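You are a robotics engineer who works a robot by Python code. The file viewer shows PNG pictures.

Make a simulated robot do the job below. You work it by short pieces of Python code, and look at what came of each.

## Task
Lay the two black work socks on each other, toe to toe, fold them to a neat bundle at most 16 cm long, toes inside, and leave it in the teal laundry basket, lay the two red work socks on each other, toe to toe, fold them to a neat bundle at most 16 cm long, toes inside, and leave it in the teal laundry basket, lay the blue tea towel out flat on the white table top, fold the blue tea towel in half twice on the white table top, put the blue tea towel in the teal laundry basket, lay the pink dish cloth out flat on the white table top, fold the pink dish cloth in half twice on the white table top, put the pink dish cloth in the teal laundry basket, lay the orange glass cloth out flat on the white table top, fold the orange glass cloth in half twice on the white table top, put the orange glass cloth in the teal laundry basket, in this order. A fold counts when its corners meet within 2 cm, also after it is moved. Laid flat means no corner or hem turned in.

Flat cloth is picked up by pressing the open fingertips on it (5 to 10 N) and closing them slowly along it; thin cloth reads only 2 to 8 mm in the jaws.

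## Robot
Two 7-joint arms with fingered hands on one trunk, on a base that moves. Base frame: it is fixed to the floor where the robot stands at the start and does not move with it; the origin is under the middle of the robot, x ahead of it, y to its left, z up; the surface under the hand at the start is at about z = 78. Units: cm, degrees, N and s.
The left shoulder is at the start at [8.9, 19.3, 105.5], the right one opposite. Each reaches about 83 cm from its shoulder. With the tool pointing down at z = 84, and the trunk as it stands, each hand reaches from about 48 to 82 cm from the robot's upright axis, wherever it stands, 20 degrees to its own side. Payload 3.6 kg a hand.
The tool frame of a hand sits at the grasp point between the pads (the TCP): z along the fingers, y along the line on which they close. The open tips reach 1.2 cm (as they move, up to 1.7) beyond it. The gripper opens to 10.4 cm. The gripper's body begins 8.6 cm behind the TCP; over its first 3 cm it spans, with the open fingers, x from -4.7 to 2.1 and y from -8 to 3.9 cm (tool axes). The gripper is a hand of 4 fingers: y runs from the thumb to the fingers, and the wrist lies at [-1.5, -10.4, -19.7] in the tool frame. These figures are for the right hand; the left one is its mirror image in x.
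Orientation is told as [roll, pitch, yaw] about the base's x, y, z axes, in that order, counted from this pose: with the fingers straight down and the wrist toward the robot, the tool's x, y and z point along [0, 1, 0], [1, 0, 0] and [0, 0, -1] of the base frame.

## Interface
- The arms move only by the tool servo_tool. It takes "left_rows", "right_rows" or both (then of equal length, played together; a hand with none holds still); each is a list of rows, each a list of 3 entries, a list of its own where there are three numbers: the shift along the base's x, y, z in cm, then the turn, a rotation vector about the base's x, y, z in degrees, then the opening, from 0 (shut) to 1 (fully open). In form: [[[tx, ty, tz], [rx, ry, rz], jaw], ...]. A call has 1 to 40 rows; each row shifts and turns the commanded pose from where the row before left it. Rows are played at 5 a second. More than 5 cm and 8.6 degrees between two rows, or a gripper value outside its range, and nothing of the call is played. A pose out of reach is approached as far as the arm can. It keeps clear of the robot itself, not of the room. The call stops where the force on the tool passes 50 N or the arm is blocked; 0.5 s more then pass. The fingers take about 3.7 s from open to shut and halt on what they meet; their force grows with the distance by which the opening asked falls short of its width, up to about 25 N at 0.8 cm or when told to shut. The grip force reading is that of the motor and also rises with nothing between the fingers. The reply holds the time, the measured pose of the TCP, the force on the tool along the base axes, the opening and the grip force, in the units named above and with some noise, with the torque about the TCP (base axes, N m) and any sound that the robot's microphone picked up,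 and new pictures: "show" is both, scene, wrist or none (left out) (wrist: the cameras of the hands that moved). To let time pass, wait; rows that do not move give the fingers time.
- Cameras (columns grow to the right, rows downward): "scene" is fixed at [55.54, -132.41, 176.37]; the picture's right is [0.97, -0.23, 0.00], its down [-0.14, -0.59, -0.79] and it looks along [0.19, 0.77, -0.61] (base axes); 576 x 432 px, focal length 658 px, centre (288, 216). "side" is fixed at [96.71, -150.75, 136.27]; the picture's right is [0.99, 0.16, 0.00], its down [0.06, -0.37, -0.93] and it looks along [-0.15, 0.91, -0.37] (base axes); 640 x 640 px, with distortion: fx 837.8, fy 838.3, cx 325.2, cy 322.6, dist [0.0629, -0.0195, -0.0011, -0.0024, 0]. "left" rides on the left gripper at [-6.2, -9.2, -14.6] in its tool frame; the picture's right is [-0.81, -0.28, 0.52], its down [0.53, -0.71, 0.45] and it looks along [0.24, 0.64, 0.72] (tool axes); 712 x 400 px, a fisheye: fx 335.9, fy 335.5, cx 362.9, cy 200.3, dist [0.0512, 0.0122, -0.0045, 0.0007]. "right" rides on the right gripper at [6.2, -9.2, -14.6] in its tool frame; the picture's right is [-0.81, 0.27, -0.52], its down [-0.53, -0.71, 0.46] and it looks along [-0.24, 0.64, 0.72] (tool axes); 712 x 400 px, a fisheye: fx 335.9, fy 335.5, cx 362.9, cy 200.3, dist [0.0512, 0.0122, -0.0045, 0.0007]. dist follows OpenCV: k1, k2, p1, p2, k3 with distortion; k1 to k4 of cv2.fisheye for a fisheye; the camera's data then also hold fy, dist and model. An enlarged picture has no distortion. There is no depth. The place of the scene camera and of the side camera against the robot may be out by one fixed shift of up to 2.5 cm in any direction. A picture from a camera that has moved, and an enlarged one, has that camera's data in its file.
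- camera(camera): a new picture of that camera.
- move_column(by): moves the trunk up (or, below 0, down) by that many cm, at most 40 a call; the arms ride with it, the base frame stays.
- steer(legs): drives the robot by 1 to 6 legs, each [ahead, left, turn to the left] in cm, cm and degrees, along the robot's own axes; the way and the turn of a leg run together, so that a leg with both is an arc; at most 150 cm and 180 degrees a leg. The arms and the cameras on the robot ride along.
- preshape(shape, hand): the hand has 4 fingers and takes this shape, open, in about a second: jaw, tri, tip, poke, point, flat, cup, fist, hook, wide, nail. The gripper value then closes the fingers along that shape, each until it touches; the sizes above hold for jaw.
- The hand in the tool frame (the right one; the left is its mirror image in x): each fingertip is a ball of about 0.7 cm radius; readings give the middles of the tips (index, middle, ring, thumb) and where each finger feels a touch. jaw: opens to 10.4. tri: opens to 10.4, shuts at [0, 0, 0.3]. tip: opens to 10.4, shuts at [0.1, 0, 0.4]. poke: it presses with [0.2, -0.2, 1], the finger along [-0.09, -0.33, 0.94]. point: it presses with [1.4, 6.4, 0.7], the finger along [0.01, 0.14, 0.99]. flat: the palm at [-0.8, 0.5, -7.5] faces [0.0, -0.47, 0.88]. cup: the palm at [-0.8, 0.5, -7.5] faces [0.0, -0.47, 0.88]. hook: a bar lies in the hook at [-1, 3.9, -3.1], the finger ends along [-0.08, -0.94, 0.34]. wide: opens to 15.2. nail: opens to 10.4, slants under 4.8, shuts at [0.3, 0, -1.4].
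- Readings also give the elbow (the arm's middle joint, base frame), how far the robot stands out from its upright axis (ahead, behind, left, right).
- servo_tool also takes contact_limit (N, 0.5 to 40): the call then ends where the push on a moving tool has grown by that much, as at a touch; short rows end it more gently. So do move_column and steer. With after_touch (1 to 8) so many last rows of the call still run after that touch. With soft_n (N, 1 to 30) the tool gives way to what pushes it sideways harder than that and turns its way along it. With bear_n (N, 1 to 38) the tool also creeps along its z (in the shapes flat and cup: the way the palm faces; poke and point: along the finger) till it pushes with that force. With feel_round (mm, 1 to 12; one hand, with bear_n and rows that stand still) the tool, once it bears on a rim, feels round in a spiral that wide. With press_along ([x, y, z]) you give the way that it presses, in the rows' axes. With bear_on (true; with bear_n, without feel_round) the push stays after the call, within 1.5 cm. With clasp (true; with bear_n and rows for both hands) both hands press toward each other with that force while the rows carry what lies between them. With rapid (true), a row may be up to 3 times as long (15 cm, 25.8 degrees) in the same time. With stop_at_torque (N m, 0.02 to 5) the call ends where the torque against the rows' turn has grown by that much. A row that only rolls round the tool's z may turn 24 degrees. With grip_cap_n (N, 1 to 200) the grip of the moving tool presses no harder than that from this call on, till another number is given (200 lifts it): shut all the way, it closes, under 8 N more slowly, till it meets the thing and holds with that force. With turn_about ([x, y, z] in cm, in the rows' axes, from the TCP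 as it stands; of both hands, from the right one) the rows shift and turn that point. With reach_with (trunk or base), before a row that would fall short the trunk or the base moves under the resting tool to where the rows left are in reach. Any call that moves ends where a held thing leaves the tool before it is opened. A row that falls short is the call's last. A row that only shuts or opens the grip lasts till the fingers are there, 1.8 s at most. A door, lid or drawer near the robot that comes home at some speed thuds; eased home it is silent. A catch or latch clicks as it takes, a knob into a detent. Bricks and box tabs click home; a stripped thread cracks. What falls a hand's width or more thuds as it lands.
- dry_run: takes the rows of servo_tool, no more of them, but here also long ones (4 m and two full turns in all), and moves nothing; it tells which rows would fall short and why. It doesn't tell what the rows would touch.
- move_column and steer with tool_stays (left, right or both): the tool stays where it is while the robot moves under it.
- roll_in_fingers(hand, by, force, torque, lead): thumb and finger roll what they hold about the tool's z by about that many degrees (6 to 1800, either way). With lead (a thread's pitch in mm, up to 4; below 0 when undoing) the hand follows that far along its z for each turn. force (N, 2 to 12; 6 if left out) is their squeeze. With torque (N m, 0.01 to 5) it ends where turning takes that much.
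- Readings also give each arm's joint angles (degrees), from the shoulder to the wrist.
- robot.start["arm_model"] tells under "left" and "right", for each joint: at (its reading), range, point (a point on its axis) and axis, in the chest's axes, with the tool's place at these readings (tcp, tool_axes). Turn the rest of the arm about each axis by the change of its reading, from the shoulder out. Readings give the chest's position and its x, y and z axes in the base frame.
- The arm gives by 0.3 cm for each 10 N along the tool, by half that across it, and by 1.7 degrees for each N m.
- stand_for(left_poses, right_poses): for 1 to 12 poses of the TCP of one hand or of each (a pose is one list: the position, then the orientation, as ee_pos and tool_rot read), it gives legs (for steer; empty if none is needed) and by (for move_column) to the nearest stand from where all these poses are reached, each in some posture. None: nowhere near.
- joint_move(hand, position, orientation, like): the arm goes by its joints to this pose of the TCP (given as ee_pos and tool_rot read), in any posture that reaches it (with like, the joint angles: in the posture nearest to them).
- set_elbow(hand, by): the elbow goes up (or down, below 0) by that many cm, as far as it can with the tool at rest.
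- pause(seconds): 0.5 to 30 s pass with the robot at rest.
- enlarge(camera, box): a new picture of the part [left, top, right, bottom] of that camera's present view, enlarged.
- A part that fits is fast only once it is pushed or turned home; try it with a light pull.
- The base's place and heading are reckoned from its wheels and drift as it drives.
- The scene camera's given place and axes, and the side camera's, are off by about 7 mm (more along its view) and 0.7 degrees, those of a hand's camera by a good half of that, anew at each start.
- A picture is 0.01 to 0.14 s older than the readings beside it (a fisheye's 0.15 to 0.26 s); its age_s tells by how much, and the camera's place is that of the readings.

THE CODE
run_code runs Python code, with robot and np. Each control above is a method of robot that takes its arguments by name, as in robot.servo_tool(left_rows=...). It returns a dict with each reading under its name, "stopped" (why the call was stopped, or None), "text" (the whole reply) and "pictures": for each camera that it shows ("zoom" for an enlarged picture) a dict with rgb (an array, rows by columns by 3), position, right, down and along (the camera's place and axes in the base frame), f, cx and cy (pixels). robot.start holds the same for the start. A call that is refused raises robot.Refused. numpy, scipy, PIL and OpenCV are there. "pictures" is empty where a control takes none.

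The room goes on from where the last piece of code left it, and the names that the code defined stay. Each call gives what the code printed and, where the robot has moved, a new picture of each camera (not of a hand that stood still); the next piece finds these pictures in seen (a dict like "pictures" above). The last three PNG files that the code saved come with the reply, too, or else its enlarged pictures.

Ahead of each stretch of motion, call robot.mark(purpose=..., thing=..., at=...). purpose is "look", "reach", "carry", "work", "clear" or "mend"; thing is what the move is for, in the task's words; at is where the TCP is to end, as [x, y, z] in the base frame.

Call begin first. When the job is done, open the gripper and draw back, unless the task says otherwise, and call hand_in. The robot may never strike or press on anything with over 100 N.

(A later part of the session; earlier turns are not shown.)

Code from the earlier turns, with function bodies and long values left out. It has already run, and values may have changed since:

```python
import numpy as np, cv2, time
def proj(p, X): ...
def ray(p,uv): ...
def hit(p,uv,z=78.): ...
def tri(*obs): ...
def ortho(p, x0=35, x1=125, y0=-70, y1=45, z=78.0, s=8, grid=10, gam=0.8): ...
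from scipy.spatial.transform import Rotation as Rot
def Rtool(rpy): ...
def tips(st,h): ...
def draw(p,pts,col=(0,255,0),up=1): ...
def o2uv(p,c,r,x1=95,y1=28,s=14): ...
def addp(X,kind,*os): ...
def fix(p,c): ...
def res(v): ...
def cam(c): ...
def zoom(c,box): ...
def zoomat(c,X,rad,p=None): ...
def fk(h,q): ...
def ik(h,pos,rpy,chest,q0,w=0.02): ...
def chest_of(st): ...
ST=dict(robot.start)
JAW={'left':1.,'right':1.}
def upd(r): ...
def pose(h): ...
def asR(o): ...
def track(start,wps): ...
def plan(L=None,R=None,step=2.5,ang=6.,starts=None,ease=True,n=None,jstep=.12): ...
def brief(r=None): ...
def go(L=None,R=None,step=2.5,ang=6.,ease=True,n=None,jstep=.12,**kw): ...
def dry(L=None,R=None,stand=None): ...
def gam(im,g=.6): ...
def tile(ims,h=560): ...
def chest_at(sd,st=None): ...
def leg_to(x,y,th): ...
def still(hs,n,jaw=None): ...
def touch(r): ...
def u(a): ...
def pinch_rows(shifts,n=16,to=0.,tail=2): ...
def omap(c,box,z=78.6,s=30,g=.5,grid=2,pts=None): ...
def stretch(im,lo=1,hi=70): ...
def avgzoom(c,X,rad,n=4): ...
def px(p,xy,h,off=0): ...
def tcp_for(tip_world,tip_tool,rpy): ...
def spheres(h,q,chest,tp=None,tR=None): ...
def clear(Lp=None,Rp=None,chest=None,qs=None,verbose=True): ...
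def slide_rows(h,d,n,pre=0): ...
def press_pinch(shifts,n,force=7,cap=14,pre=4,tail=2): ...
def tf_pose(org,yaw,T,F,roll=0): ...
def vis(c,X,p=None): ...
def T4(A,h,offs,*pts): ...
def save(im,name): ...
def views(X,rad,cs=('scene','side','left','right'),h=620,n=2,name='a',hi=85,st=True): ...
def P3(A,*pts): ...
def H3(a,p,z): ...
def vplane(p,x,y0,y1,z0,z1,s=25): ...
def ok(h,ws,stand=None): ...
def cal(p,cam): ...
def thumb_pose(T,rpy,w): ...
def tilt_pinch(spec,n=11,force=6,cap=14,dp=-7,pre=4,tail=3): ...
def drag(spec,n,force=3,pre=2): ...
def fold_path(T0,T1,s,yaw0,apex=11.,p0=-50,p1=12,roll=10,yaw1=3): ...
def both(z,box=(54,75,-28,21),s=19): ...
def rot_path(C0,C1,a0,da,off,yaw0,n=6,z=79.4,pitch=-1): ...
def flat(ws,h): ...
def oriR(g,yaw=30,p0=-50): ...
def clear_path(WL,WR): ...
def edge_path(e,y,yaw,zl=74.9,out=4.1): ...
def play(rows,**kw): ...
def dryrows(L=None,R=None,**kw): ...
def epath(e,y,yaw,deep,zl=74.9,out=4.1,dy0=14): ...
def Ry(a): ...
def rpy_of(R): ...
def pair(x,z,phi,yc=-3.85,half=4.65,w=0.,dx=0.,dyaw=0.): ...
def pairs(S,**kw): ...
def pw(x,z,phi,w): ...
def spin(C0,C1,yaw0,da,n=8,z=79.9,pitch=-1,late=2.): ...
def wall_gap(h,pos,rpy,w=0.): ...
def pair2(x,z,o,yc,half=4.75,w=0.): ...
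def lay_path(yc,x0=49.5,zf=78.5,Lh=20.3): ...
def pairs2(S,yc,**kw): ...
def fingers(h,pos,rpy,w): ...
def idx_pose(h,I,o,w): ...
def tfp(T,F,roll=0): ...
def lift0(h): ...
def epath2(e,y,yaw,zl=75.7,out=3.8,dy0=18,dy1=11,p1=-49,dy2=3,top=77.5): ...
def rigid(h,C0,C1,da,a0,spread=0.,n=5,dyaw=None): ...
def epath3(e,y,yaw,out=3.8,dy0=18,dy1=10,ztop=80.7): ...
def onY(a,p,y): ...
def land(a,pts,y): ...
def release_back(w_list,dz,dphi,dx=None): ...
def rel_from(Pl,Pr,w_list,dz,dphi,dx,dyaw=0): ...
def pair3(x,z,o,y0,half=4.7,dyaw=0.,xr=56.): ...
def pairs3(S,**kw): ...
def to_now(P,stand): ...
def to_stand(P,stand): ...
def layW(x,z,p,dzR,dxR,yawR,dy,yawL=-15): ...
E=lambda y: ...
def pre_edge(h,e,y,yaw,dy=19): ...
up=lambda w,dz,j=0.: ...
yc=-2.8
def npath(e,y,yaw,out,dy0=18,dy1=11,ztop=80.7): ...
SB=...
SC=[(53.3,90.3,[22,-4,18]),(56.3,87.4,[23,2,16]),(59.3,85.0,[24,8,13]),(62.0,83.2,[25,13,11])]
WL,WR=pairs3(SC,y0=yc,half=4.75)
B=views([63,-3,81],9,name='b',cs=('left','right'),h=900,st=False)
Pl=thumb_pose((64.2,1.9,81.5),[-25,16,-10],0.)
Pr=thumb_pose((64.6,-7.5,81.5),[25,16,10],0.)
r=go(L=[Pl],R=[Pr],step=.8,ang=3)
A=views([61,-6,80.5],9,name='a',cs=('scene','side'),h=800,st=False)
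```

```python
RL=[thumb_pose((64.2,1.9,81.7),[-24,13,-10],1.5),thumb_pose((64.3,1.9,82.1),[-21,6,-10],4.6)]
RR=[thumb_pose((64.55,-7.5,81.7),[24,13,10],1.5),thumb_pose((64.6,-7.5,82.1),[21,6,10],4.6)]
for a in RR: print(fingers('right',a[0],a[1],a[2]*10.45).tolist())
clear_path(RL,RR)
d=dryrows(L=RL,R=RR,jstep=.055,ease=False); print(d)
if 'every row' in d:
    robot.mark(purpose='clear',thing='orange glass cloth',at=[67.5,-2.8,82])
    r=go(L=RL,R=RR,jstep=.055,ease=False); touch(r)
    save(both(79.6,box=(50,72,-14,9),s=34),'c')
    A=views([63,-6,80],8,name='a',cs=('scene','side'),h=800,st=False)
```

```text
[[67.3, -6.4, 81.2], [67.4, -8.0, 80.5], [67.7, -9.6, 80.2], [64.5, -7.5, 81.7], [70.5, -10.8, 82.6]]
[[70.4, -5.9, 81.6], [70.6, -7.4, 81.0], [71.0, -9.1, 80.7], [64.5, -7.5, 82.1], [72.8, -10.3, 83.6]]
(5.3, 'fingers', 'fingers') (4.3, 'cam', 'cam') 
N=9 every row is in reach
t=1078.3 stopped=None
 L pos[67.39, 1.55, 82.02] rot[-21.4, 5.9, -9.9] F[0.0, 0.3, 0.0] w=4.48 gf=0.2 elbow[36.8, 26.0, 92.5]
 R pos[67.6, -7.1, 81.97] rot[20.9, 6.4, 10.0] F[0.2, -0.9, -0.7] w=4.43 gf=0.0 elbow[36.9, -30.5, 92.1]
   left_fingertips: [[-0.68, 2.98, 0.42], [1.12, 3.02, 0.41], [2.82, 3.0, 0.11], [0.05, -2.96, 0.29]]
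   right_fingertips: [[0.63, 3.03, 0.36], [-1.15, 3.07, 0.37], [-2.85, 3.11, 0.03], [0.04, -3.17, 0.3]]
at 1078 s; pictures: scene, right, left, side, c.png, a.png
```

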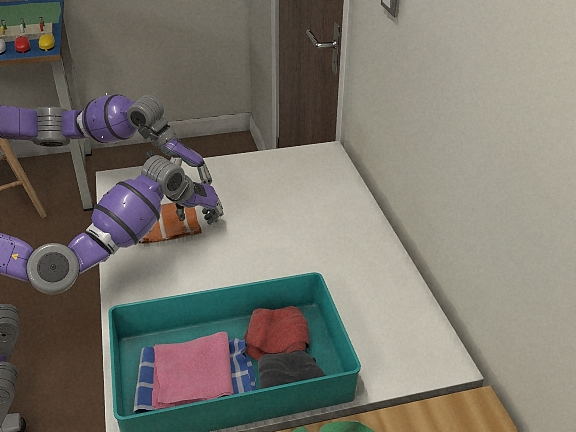

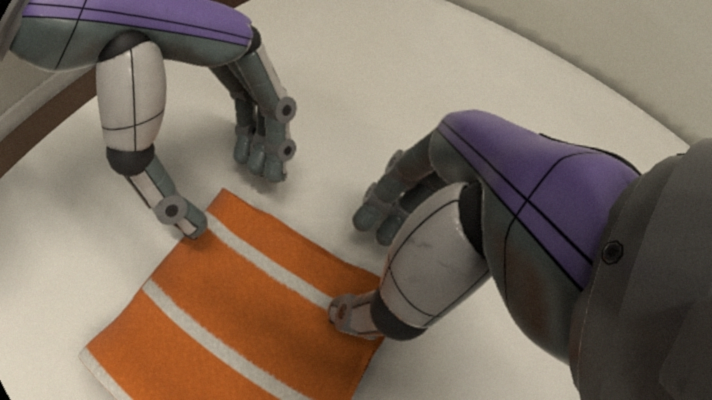

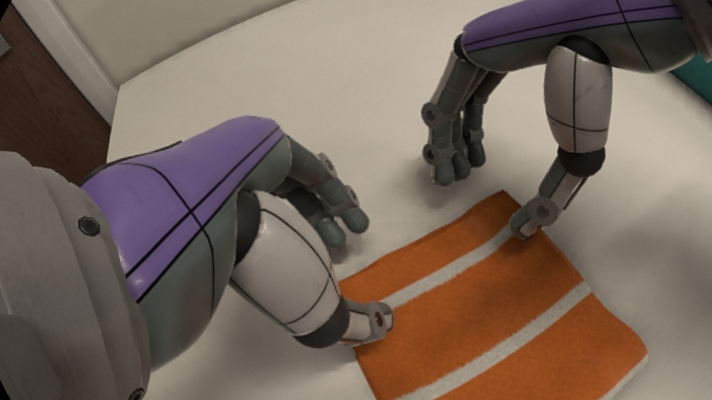

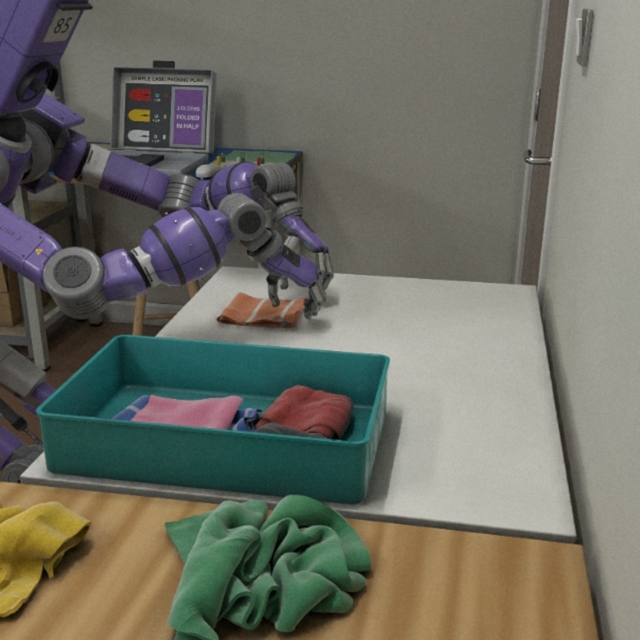

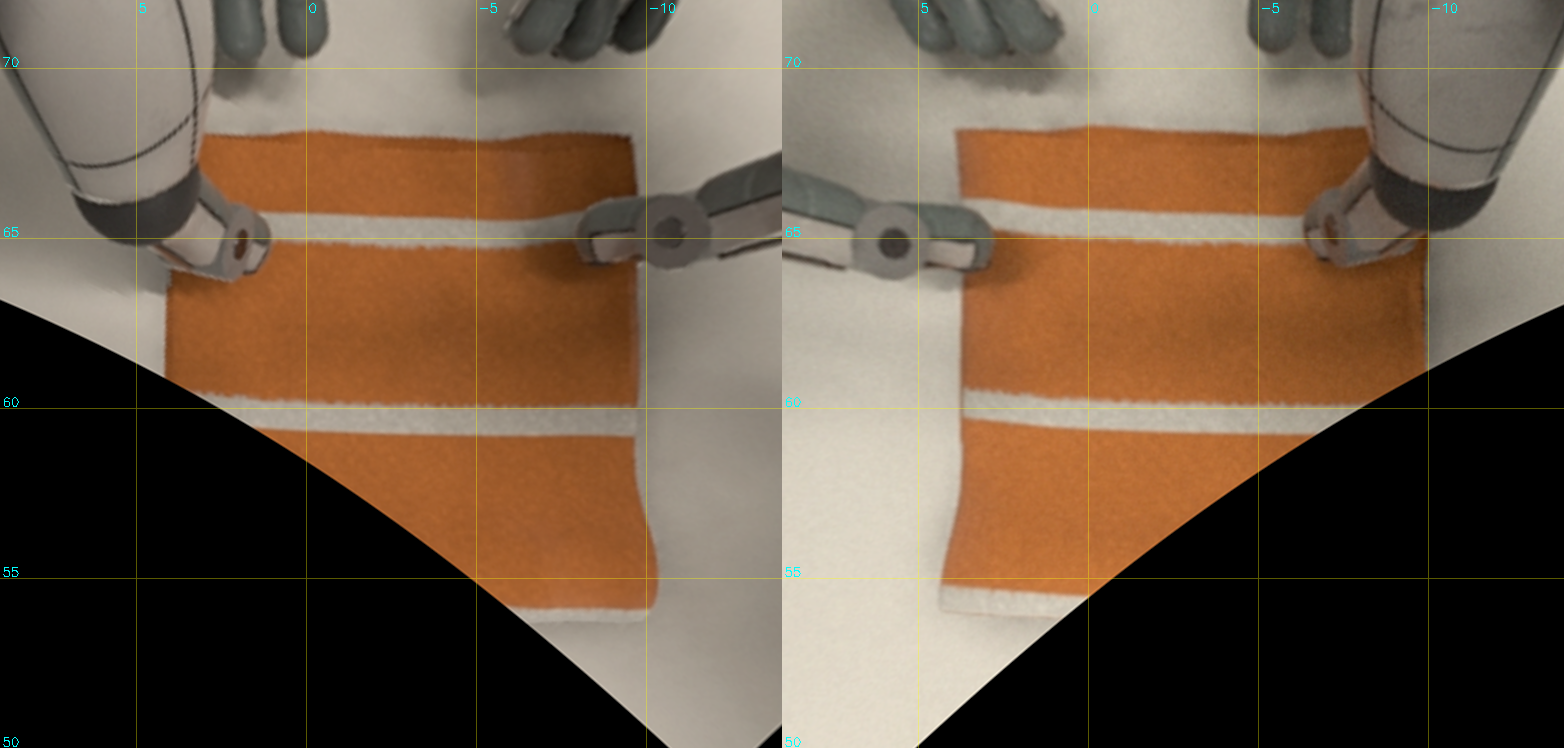

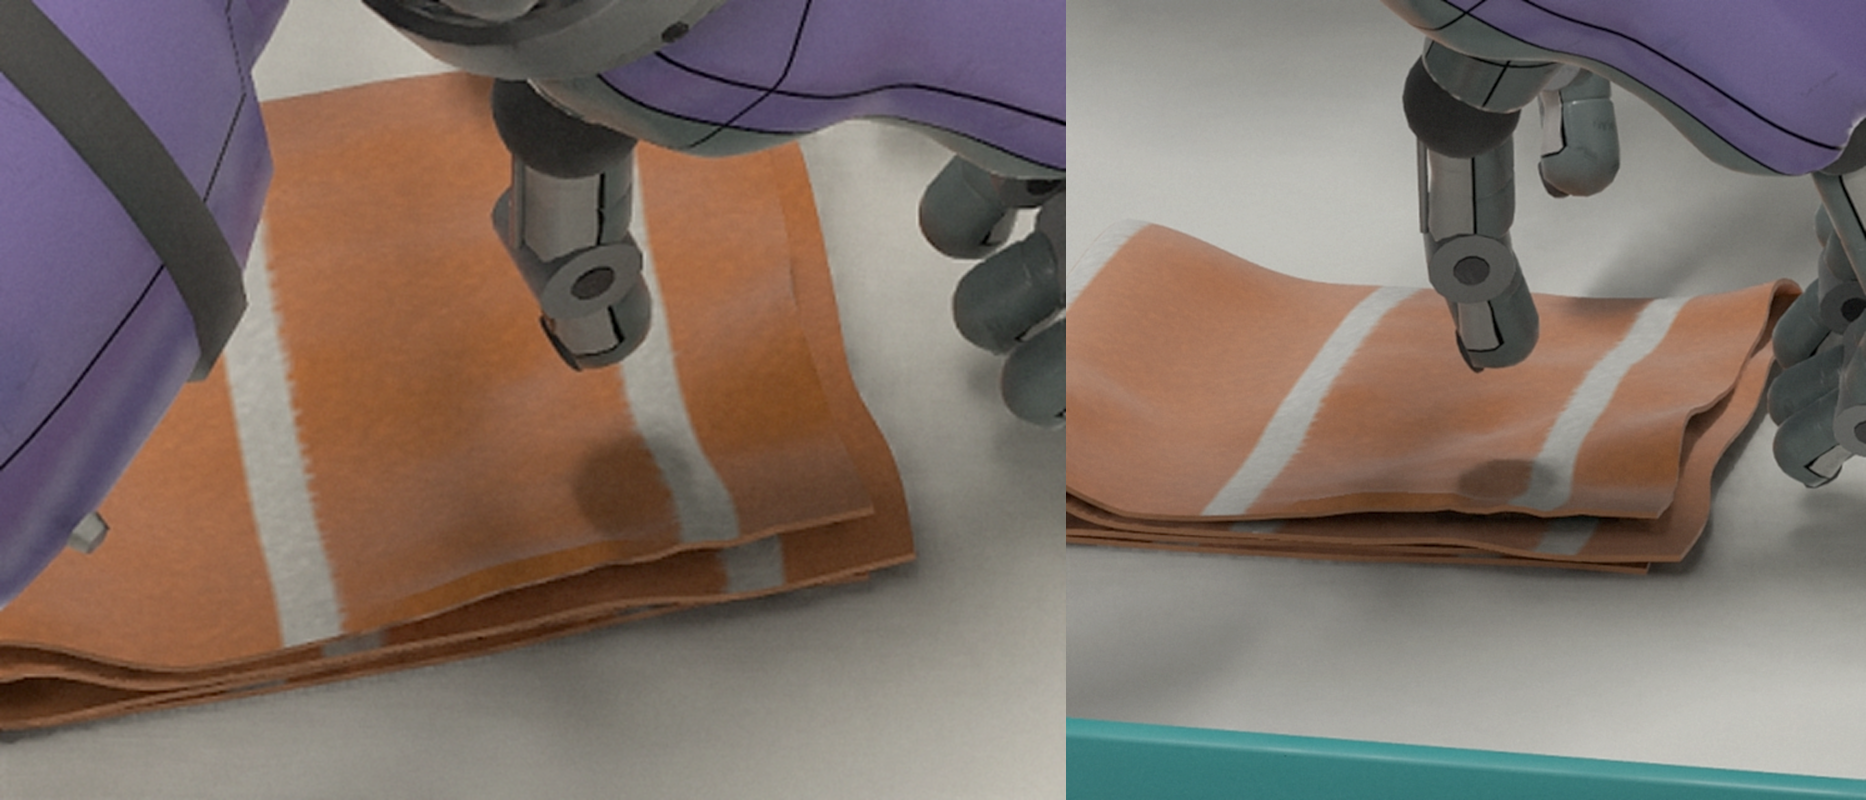

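```python
y0=85; j=6/10.45; zc=79.55
TP=[(62.3,-2.9,0),(60.6,-2.9,45),(58.6,-2.9,90),(56.5,-2.9,135),(53.5,-2.9,163),(50.5,-2.85,179),(47.3,-2.8,182.5)]
RT=[(np.array([x,y,zc]),[0,-1,y0-a],j) for x,y,a in TP]
AL=[((67,1.5,85.5),[-16,4,-8],.45),((64.5,0,87),[-5,0,25],.52),((62.6,-2.5,85),[0,-1,68],j),(RT[0][0]+[0,0,1.4],RT[0][1],j)]
AR=[((66.5,-9,85.5),[16,4,14],.42),((58,-22,88),[5,-6,30],.38),((52,-27,89),[0,-12,40],.33),((51,-28,89),[0,-14,42],.3)]
print(dryrows(L=AL,R=AR,step=2.5,ang=7)); 
print(dryrows(L=AL+RT[1:],R=AR+[AR[-1]]*6,step=4,ang=8.2)); clear_path(AL+RT,AR+[AR[-1]]*7)
```

```text
N=19 every row is in reach
N=37 every row is in reach
(3.8, 'cam', 'cam') (9.4, 'cam', 'knuckle') (8.0, 'wrist', 'knuckle') (6.8, 'wrist', 'fingers') (6.4, 'wrist', 'fingers') (6.8, 'cam', 'fingers') (13.5, 'cam', 'fingers') (17.5, 'knuckle', 'fingers') (15.8, 'fingers', 'fingers') (16.2, 'fingers', 'fingers') (16.1, 'fingers', 'fingers')
at 1078 s; pictures: scene, side
```

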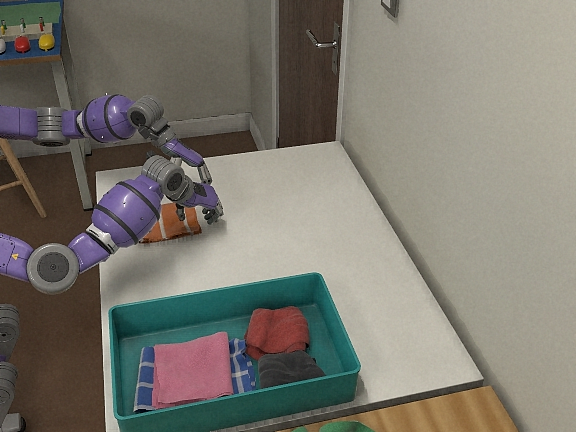

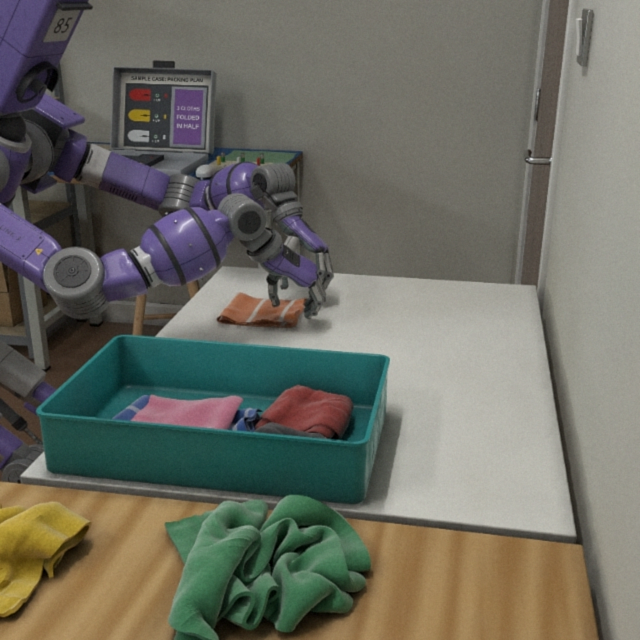

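```python
AL=[((67,2,85.5),[-20,5,-9],.45),((65,1,87),[-8,1,18],.52),((62.6,-2.3,85.5),[0,-1,62],j),(RT[0][0]+[0,0,1.6],RT[0][1],j)]
AR=[((66,-10.5,85.5),[19,4,14],.42),((57,-23,88),[7,-6,30],.38),((52,-27.5,89),[0,-12,40],.33),((51,-28.5,89),[0,-14,42],.3)]
rows=plan(L=AL,R=AR,step=2.8,ang=7)
def cum(h,rows):
    p,R=pose(h); out=[]
    for d,rv,jw in rows[h+'_rows']:
        p=p+np.array(d); R=Rot.from_rotvec(np.radians(rv)).as_matrix()@R; out.append((p,rpy_of(R),jw))
    return out
clear_path(cum('left',rows),cum('right',rows))
d=robot.dry_run(**rows)['text']; print(d[:22])
```

```text
(5.9, 'cam', 'cam') (7.3, 'cam', 'cam') (8.1, 'cam', 'cam') (10.1, 'cam', 'cam') (12.1, 'cam', 'cam') (13.6, 'cam', 'cam') (14.2, 'cam', 'knuckle') (13.6, 'cam', 'knuckle') (12.6, 'cam', 'knuckle') (11.9, 'cam', 'knuckle') (11.4, 'cam', 'knuckle') (10.9, 'cam', 'fingers') (9.1, 'cam', 'fingers') (9.5, 'cam', 'fingers') (9.7, 'wrist', 'knuckle') (9.1, 'wrist', 'fingers') (8.3, 'wrist', 'fingers') (7.3, 'wrist', 'fingers') (6.4, 'wrist', 'fingers') 
every row is in reach
at 1078 s; pictures: scene, side
```

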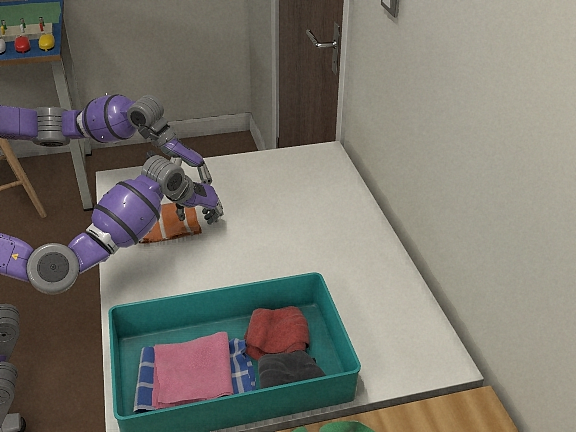

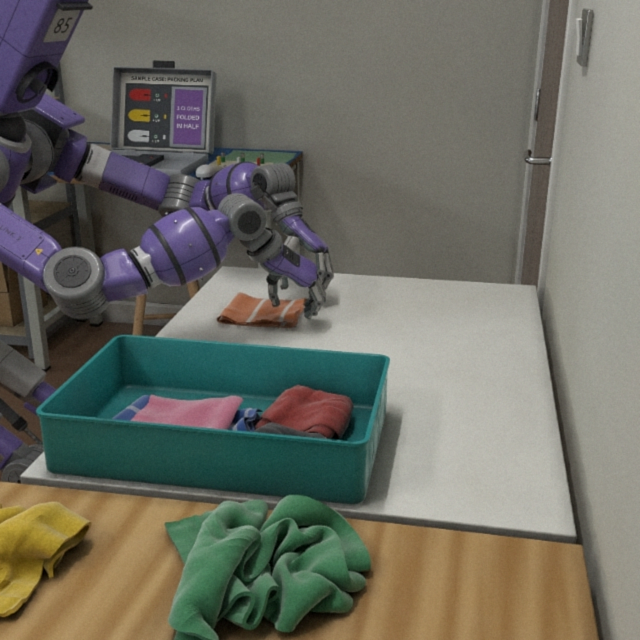

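```python
robot.mark(purpose='reach',thing='orange glass cloth',at=[62.3,-2.9,81.1])
r=play(rows); brief(); upd(robot.pause(seconds=.6))
A=views([61,-3,80],10,name='a',cs=('scene','side'),h=800,st=False)
B=views([61,-3,79.5],10,name='b',cs=('left','right'),h=900,st=False)
```

```text
t=1082.5 stopped=None
 L pos[62.25, -2.9, 81.19] rot[0.2, -0.9, 84.9] F[0.0, 0.2, 0.0] w=5.83 gf=0.1 elbow[40.0, 7.5, 103.2]
 R pos[51.0, -28.52, 89.08] rot[-0.1, -14.3, 42.3] F[-0.4, -0.7, 0.5] w=3.17 gf=0.2 elbow[15.9, -52.0, 97.8]
at 1083 s; pictures: scene, right, left, side, a.png, b.png
```

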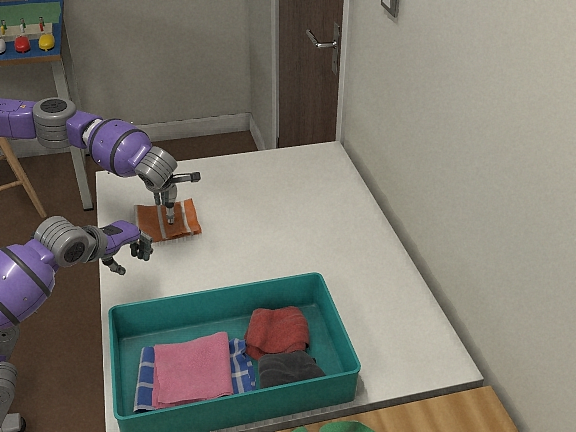

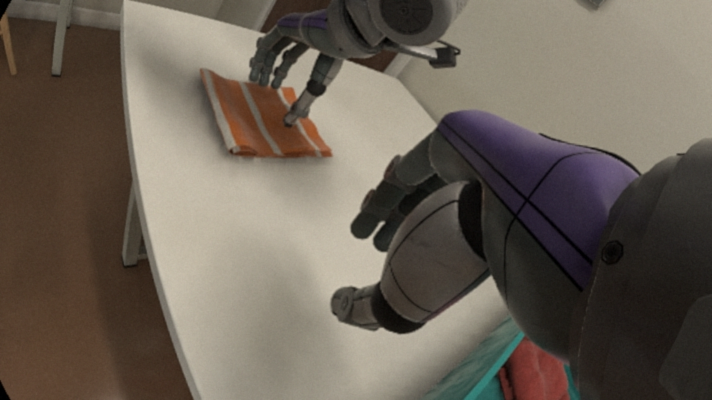

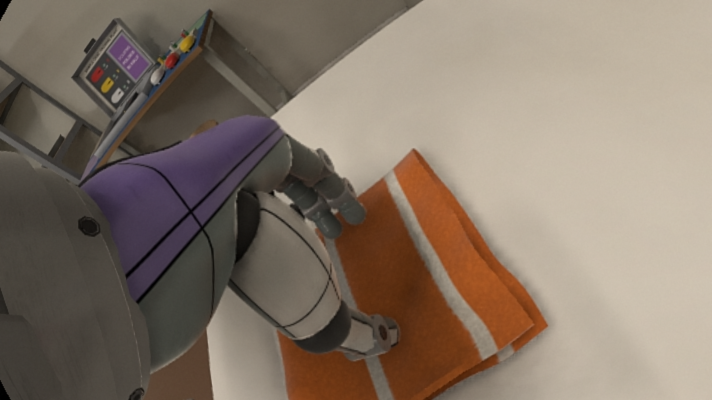

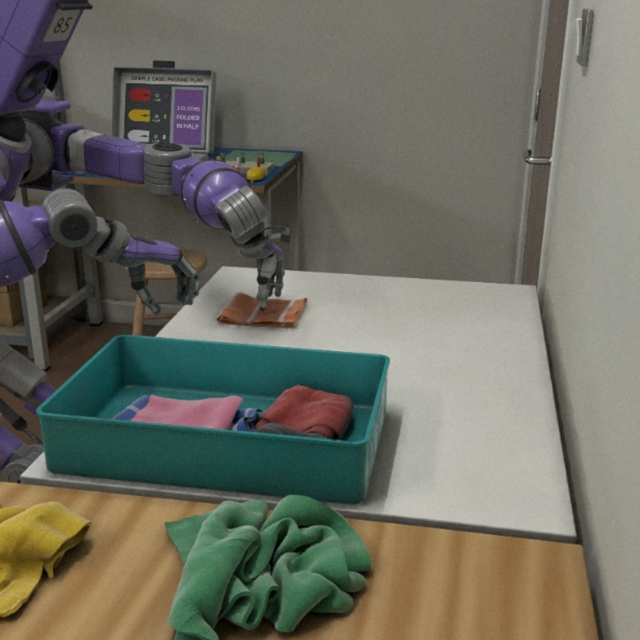

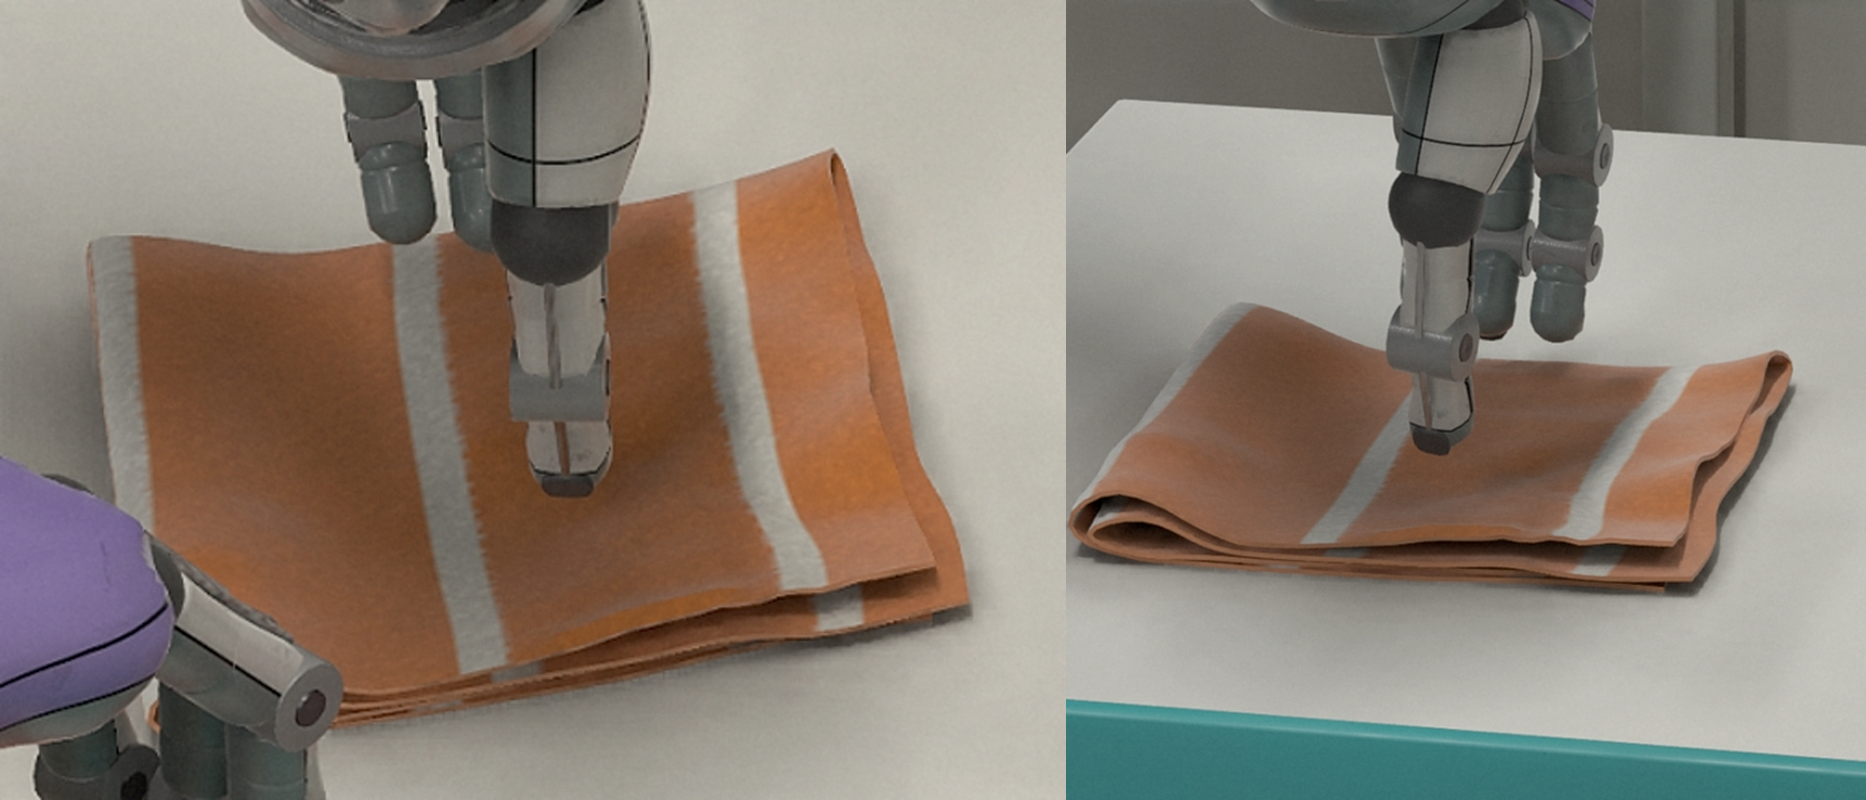

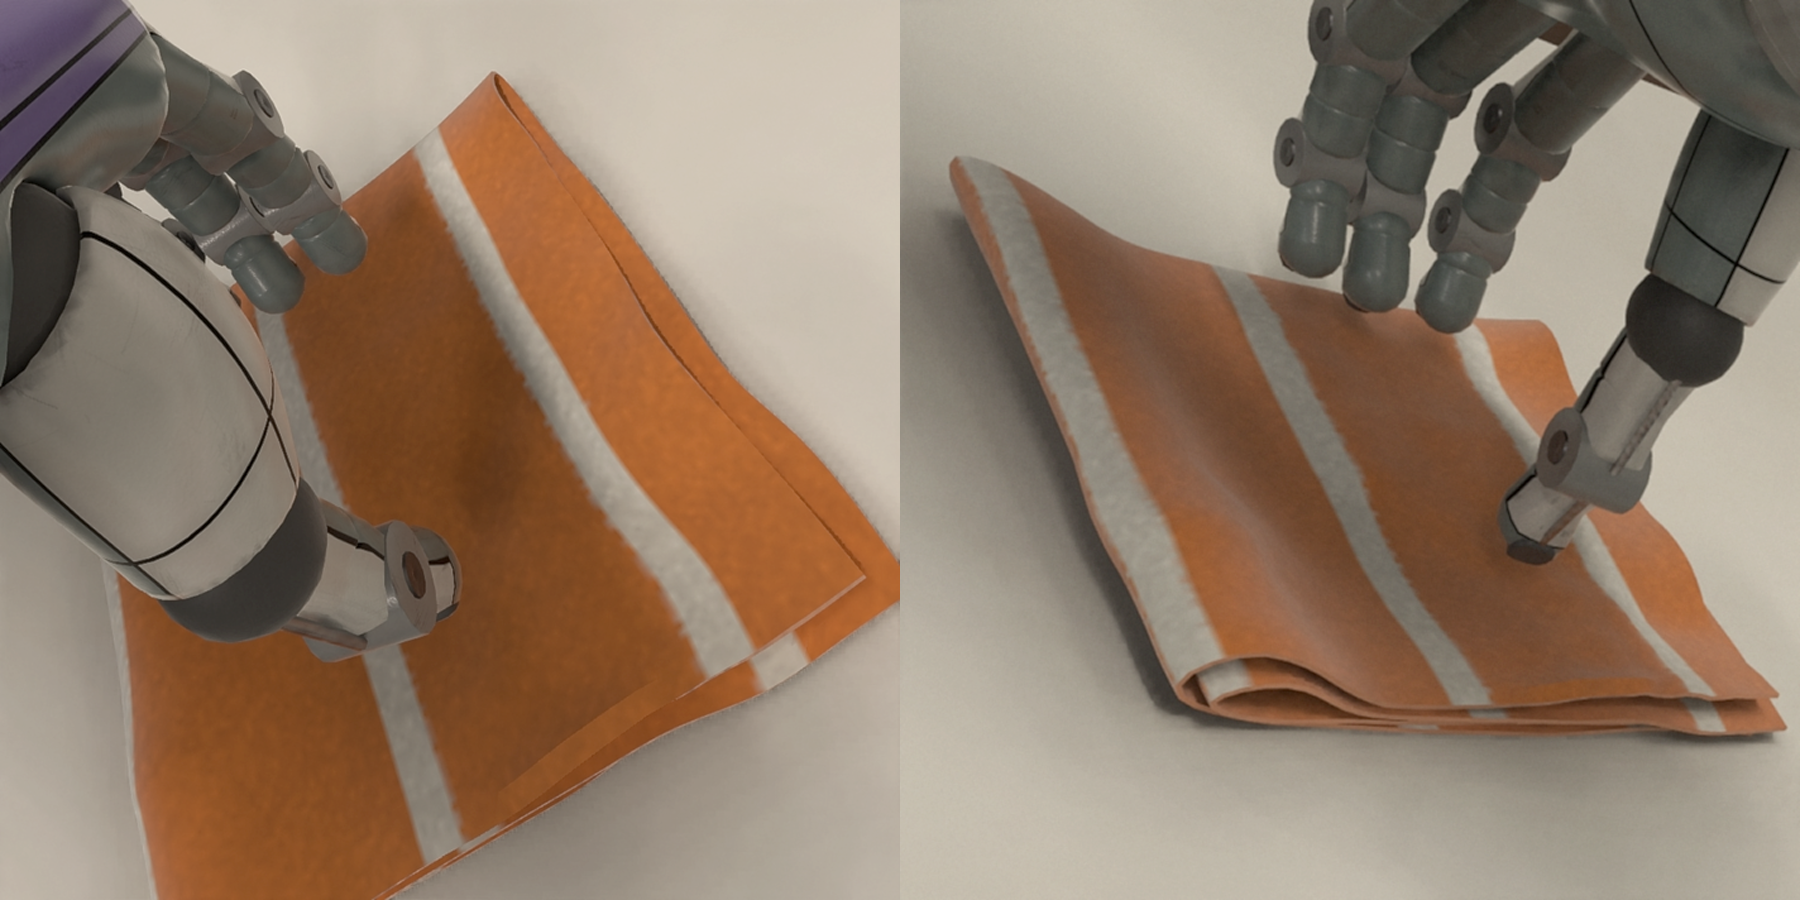

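```python
robot.mark(purpose='carry',thing='orange glass cloth',at=[47.3,-2.8,79.5])
r=go(L=[((62.3,-2.9,80.1),None,None)],n=2,contact_limit=2)
if not r['stopped']: r=go(L=[((62.3,-2.9,79.35),None,None)],n=3,contact_limit=2)
touch(r)
z=ST['left_ee_pos'][2]
if z<79.9:
    rows=plan(L=flat(RT[1:3],'left'),step=1.,ang=6)
    rows['left_rows']=[[[0,0,0],[0,0,0],JAW['left']]]*3+rows['left_rows']
    r=play(rows,bear_n=4); brief(); touch(r)
A=views([59,-3,80],11,name='a',cs=('scene','side'),h=800,st=False)
B=views([59,-3,79.5],10,name='b',cs=('left','right'),h=900,st=False)
```

```text
t=1084.0 stopped=None
 L pos[62.34, -2.9, 80.09] rot[0.2, -0.9, 84.8] F[-0.1, 0.4, 0.1] w=5.83 gf=0.0 elbow[39.9, 7.2, 102.5]
 R pos[51.02, -28.51, 89.1] rot[-0.1, -14.3, 42.2] F[-0.5, -0.9, 0.2] w=3.17 gf=0.1 elbow[15.9, -52.0, 97.8]
t=1085.4 stopped=stopped in row 3 (left hand): the force on the tool changed by as much as was asked; the commanded pose now lies on the row's line, as far along as the tool got
 L pos[62.34, -2.92, 79.47] rot[0.2, -0.8, 84.8] F[0.1, 0.4, 1.1] w=5.89 gf=0.1 elbow[39.8, 7.1, 102.2]
 R pos[51.01, -28.51, 89.1] rot[-0.1, -14.3, 42.2] F[-0.4, -0.8, 0.3] w=3.17 gf=0.1 elbow[15.9, -52.0, 97.8]
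   left_fingertips: [[-0.58, 3.61, 0.47], [1.17, 3.74, 0.35], [2.79, 3.75, 0.19], [0.04, -3.91, 0.28]]
   right_fingertips: [[0.64, 2.32, 0.43], [-1.07, 2.33, 0.44], [-2.69, 2.26, -0.01], [0.05, -2.39, 0.32]]
   stopped in row 3 (left hand): the force on the tool changed by as much as was asked; the commanded pose now lies on the row's line, as far along as the tool got
t=1089.8 stopped=None
 L pos[58.6, -2.91, 79.45] rot[-0.2, -1.4, -4.6] F[0.7, -0.2, 3.0] w=4.0 gf=0.9 elbow[39.4, 26.9, 103.4]
 R pos[51.01, -28.51, 89.1] rot[-0.1, -14.3, 42.2] F[-0.4, -0.7, 0.4] w=3.17 gf=0.2 elbow[15.9, -52.0, 97.8]
   left_fingertips: [[-0.53, 2.65, 0.42], [1.14, 2.71, 0.35], [2.81, 2.1, 0.01], [-0.12, -2.72, 0.21]]
   right_fingertips: [[0.64, 2.32, 0.43], [-1.07, 2.33, 0.44], [-2.69, 2.26, -0.01], [0.05, -2.39, 0.32]]
at 1090 s; pictures: scene, left, side, a.png, b.png
```

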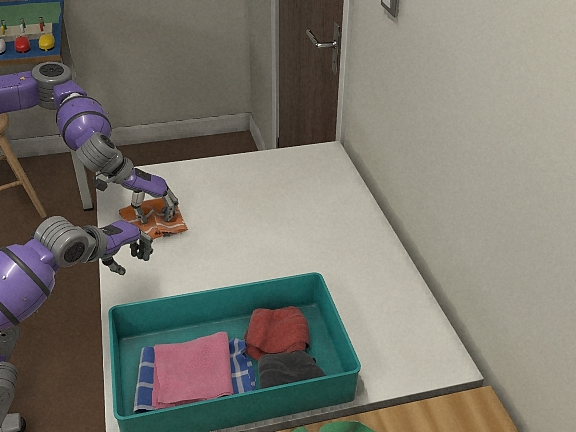

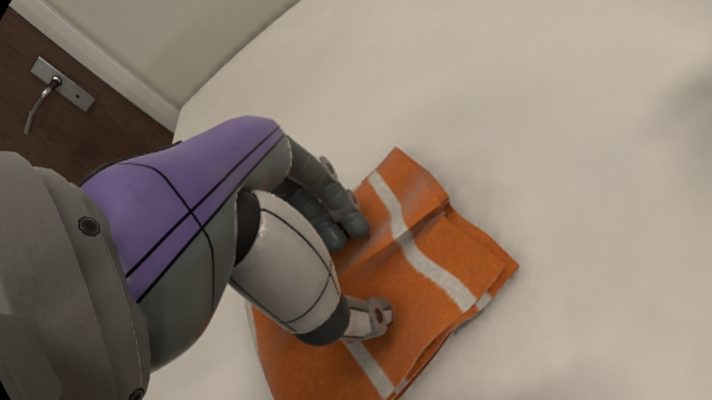

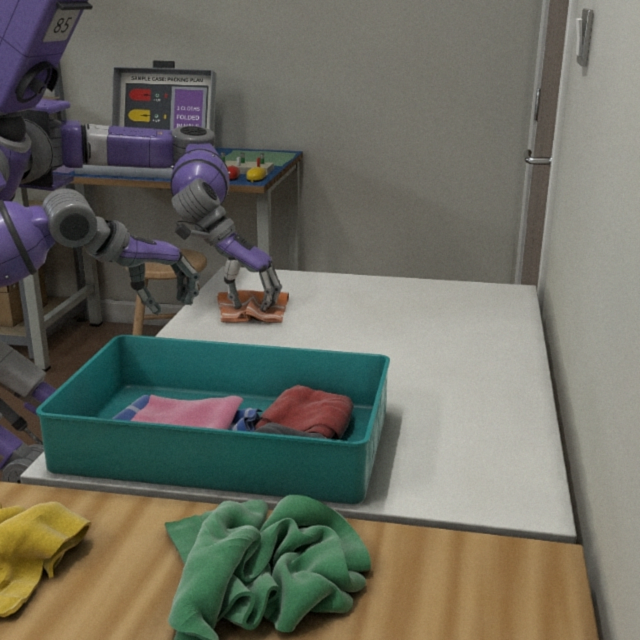

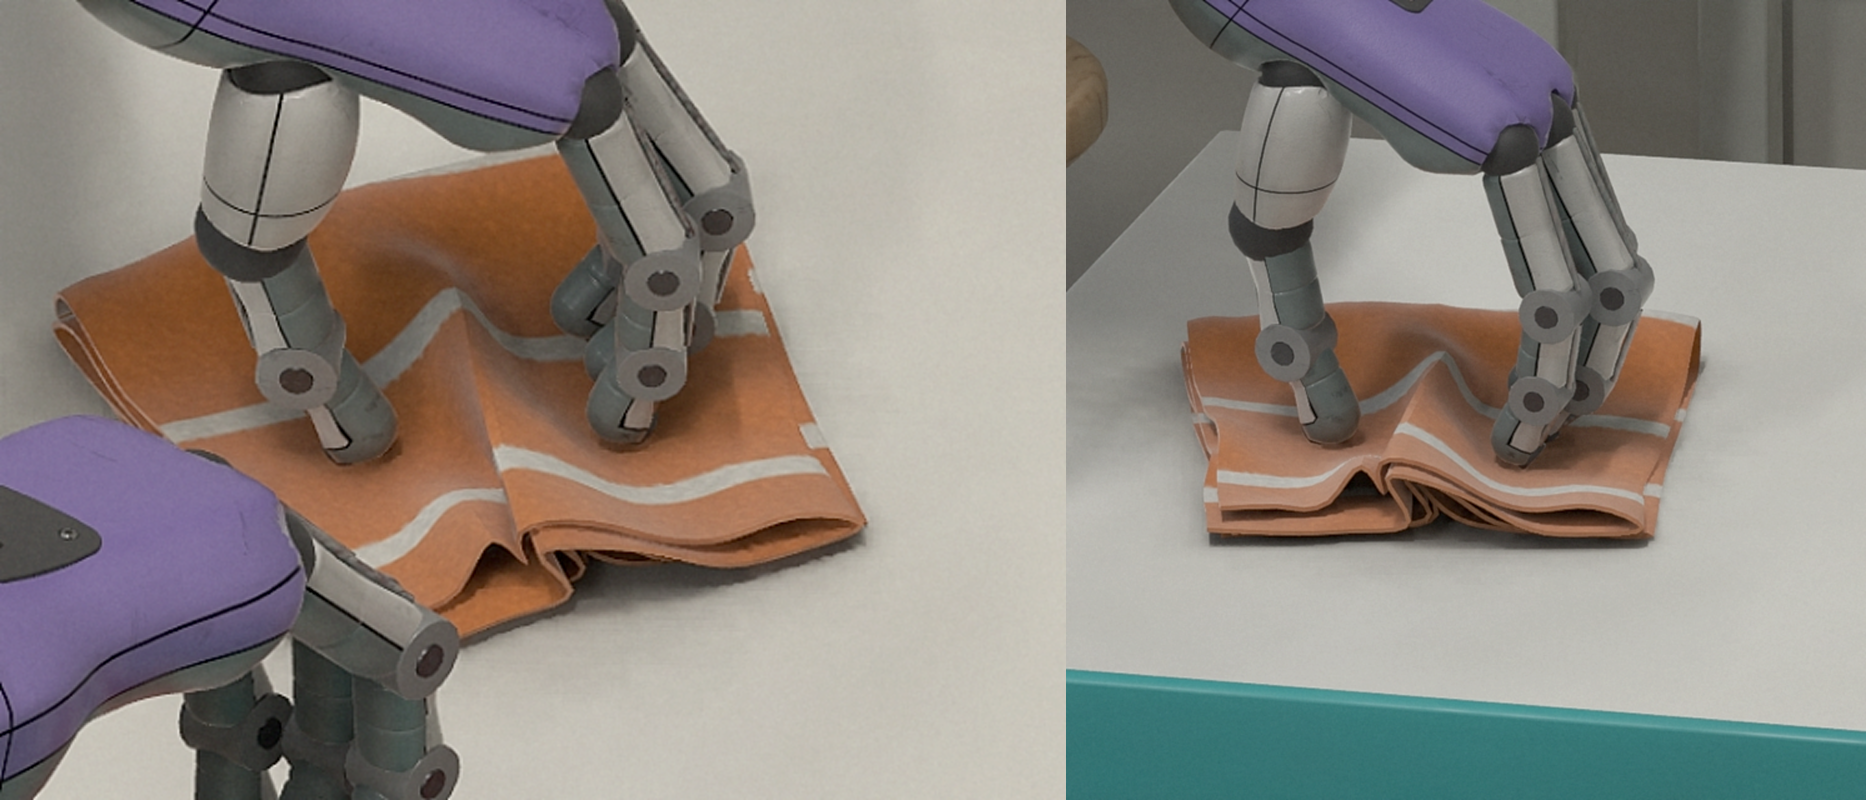

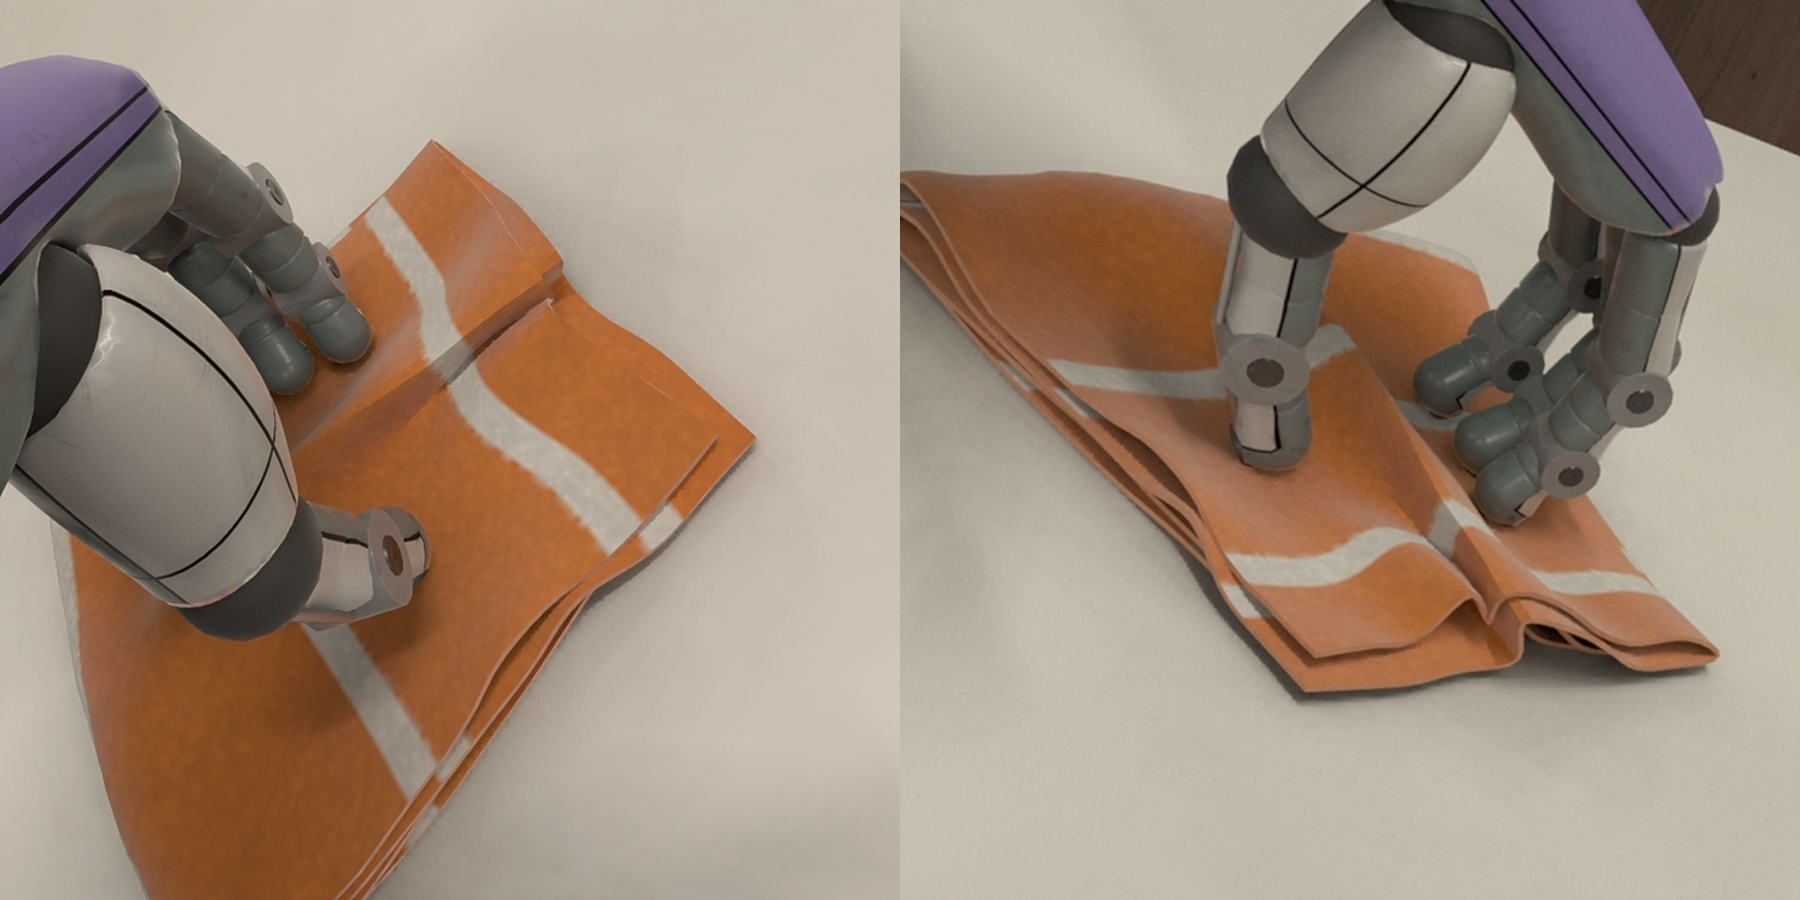

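```python
print([x[2] for x in rows['left_rows']], JAW)
print(r['text'])
```

```text
[0.564, 0.564, 0.564, 0.564, 0.564, 0.564, 0.564, 0.564, 0.564, 0.564, 0.564, 0.564, 0.564, 0.564, 0.564, 0.564, 0.564, 0.564, 0.564, 0.564] {'left': 0.564, 'right': 0.3}
time_s: 1089.8
left_ee_pos: [58.6, -2.91, 79.45]
left_tool_rot: [-0.2, -1.4, -4.6]
left_ft_force: [0.7, -0.2, 3.0]
left_ft_torque: [-0.01, 0.06, -0.01]
left_grip_width: 4.0
left_finger_force: 0.9
left_shape: jaw
left_fingertips: [[-0.53, 2.65, 0.42], [1.14, 2.71, 0.35], [2.81, 2.1, 0.01], [-0.12, -2.72, 0.21]]
left_joint angles: [121.2, 25.4, -97.8, 103.2, 46.0, -73.5, 82.8]
left_elbow: [39.4, 26.9, 103.4]
right_ee_pos: [51.01, -28.51, 89.1]
right_tool_rot: [-0.1, -14.3, 42.2]
right_ft_force: [-0.4, -0.7, 0.4]
right_ft_torque: [0.03, 0.01, 0.0]
right_grip_width: 3.17
right_finger_force: 0.2
right_shape: jaw
right_fingertips: [[0.64, 2.32, 0.43], [-1.07, 2.33, 0.44], [-2.69, 2.26, -0.01], [0.05, -2.39, 0.32]]
right_joint angles: [56.9, 73.1, -12.1, 118.8, 90.4, -56.2, -11.7]
right_elbow: [15.9, -52.0, 97.8]
left joints allow a turn about the tool's z of: [140.0, -120.0]
trunk travel left (down, up): [-28.6, 25.1]
robot x, y, heading: [1.04, -3.22, -0.5]
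stands out: [64.0, 29.0, 36.0, 56.0]
chest position: [8.28, -2.99, 106.85]
chest axes: [[0.8196, -0.0051, -0.5729], [0.0062, 1.0, 0.0], [0.5729, -0.0035, 0.8196]]
at 1090 s; pictures: none, as the robot has not moved
```

```python
robot.mark(purpose='mend',thing='orange glass cloth',at=[58.6,-2.9,79.45])
rows={'left_rows':[[[0,0,0],[0,0,0],jw] for jw in (.46,.52,.57,.61,.61,.61)]}
r=play(rows,bear_n=2); brief(); touch(r)
A=views([59,-3,80],11,name='a',cs=('scene','side'),h=800,st=False)
B=views([59,-3,79.5],10,name='b',cs=('left','right'),h=900,st=False)
```

```text
t=1092.5 stopped=None
 L pos[58.54, -2.92, 79.46] rot[-0.1, -1.2, -4.8] F[-0.9, 0.2, 2.8] w=6.01 gf=4.0 elbow[39.5, 26.8, 103.4]
 R pos[50.99, -28.51, 89.11] rot[-0.1, -14.3, 42.2] F[-0.2, -0.8, 0.4] w=3.17 gf=0.1 elbow[15.9, -52.0, 97.8]
   left_fingertips: [[-0.62, 3.52, 0.34], [1.09, 3.71, 0.28], [2.78, 3.44, -0.05], [-0.06, -3.93, 0.26]]
   right_fingertips: [[0.64, 2.32, 0.43], [-1.07, 2.33, 0.44], [-2.69, 2.26, -0.01], [0.05, -2.39, 0.32]]
at 1093 s; pictures: scene, left, side, a.png, b.png
```

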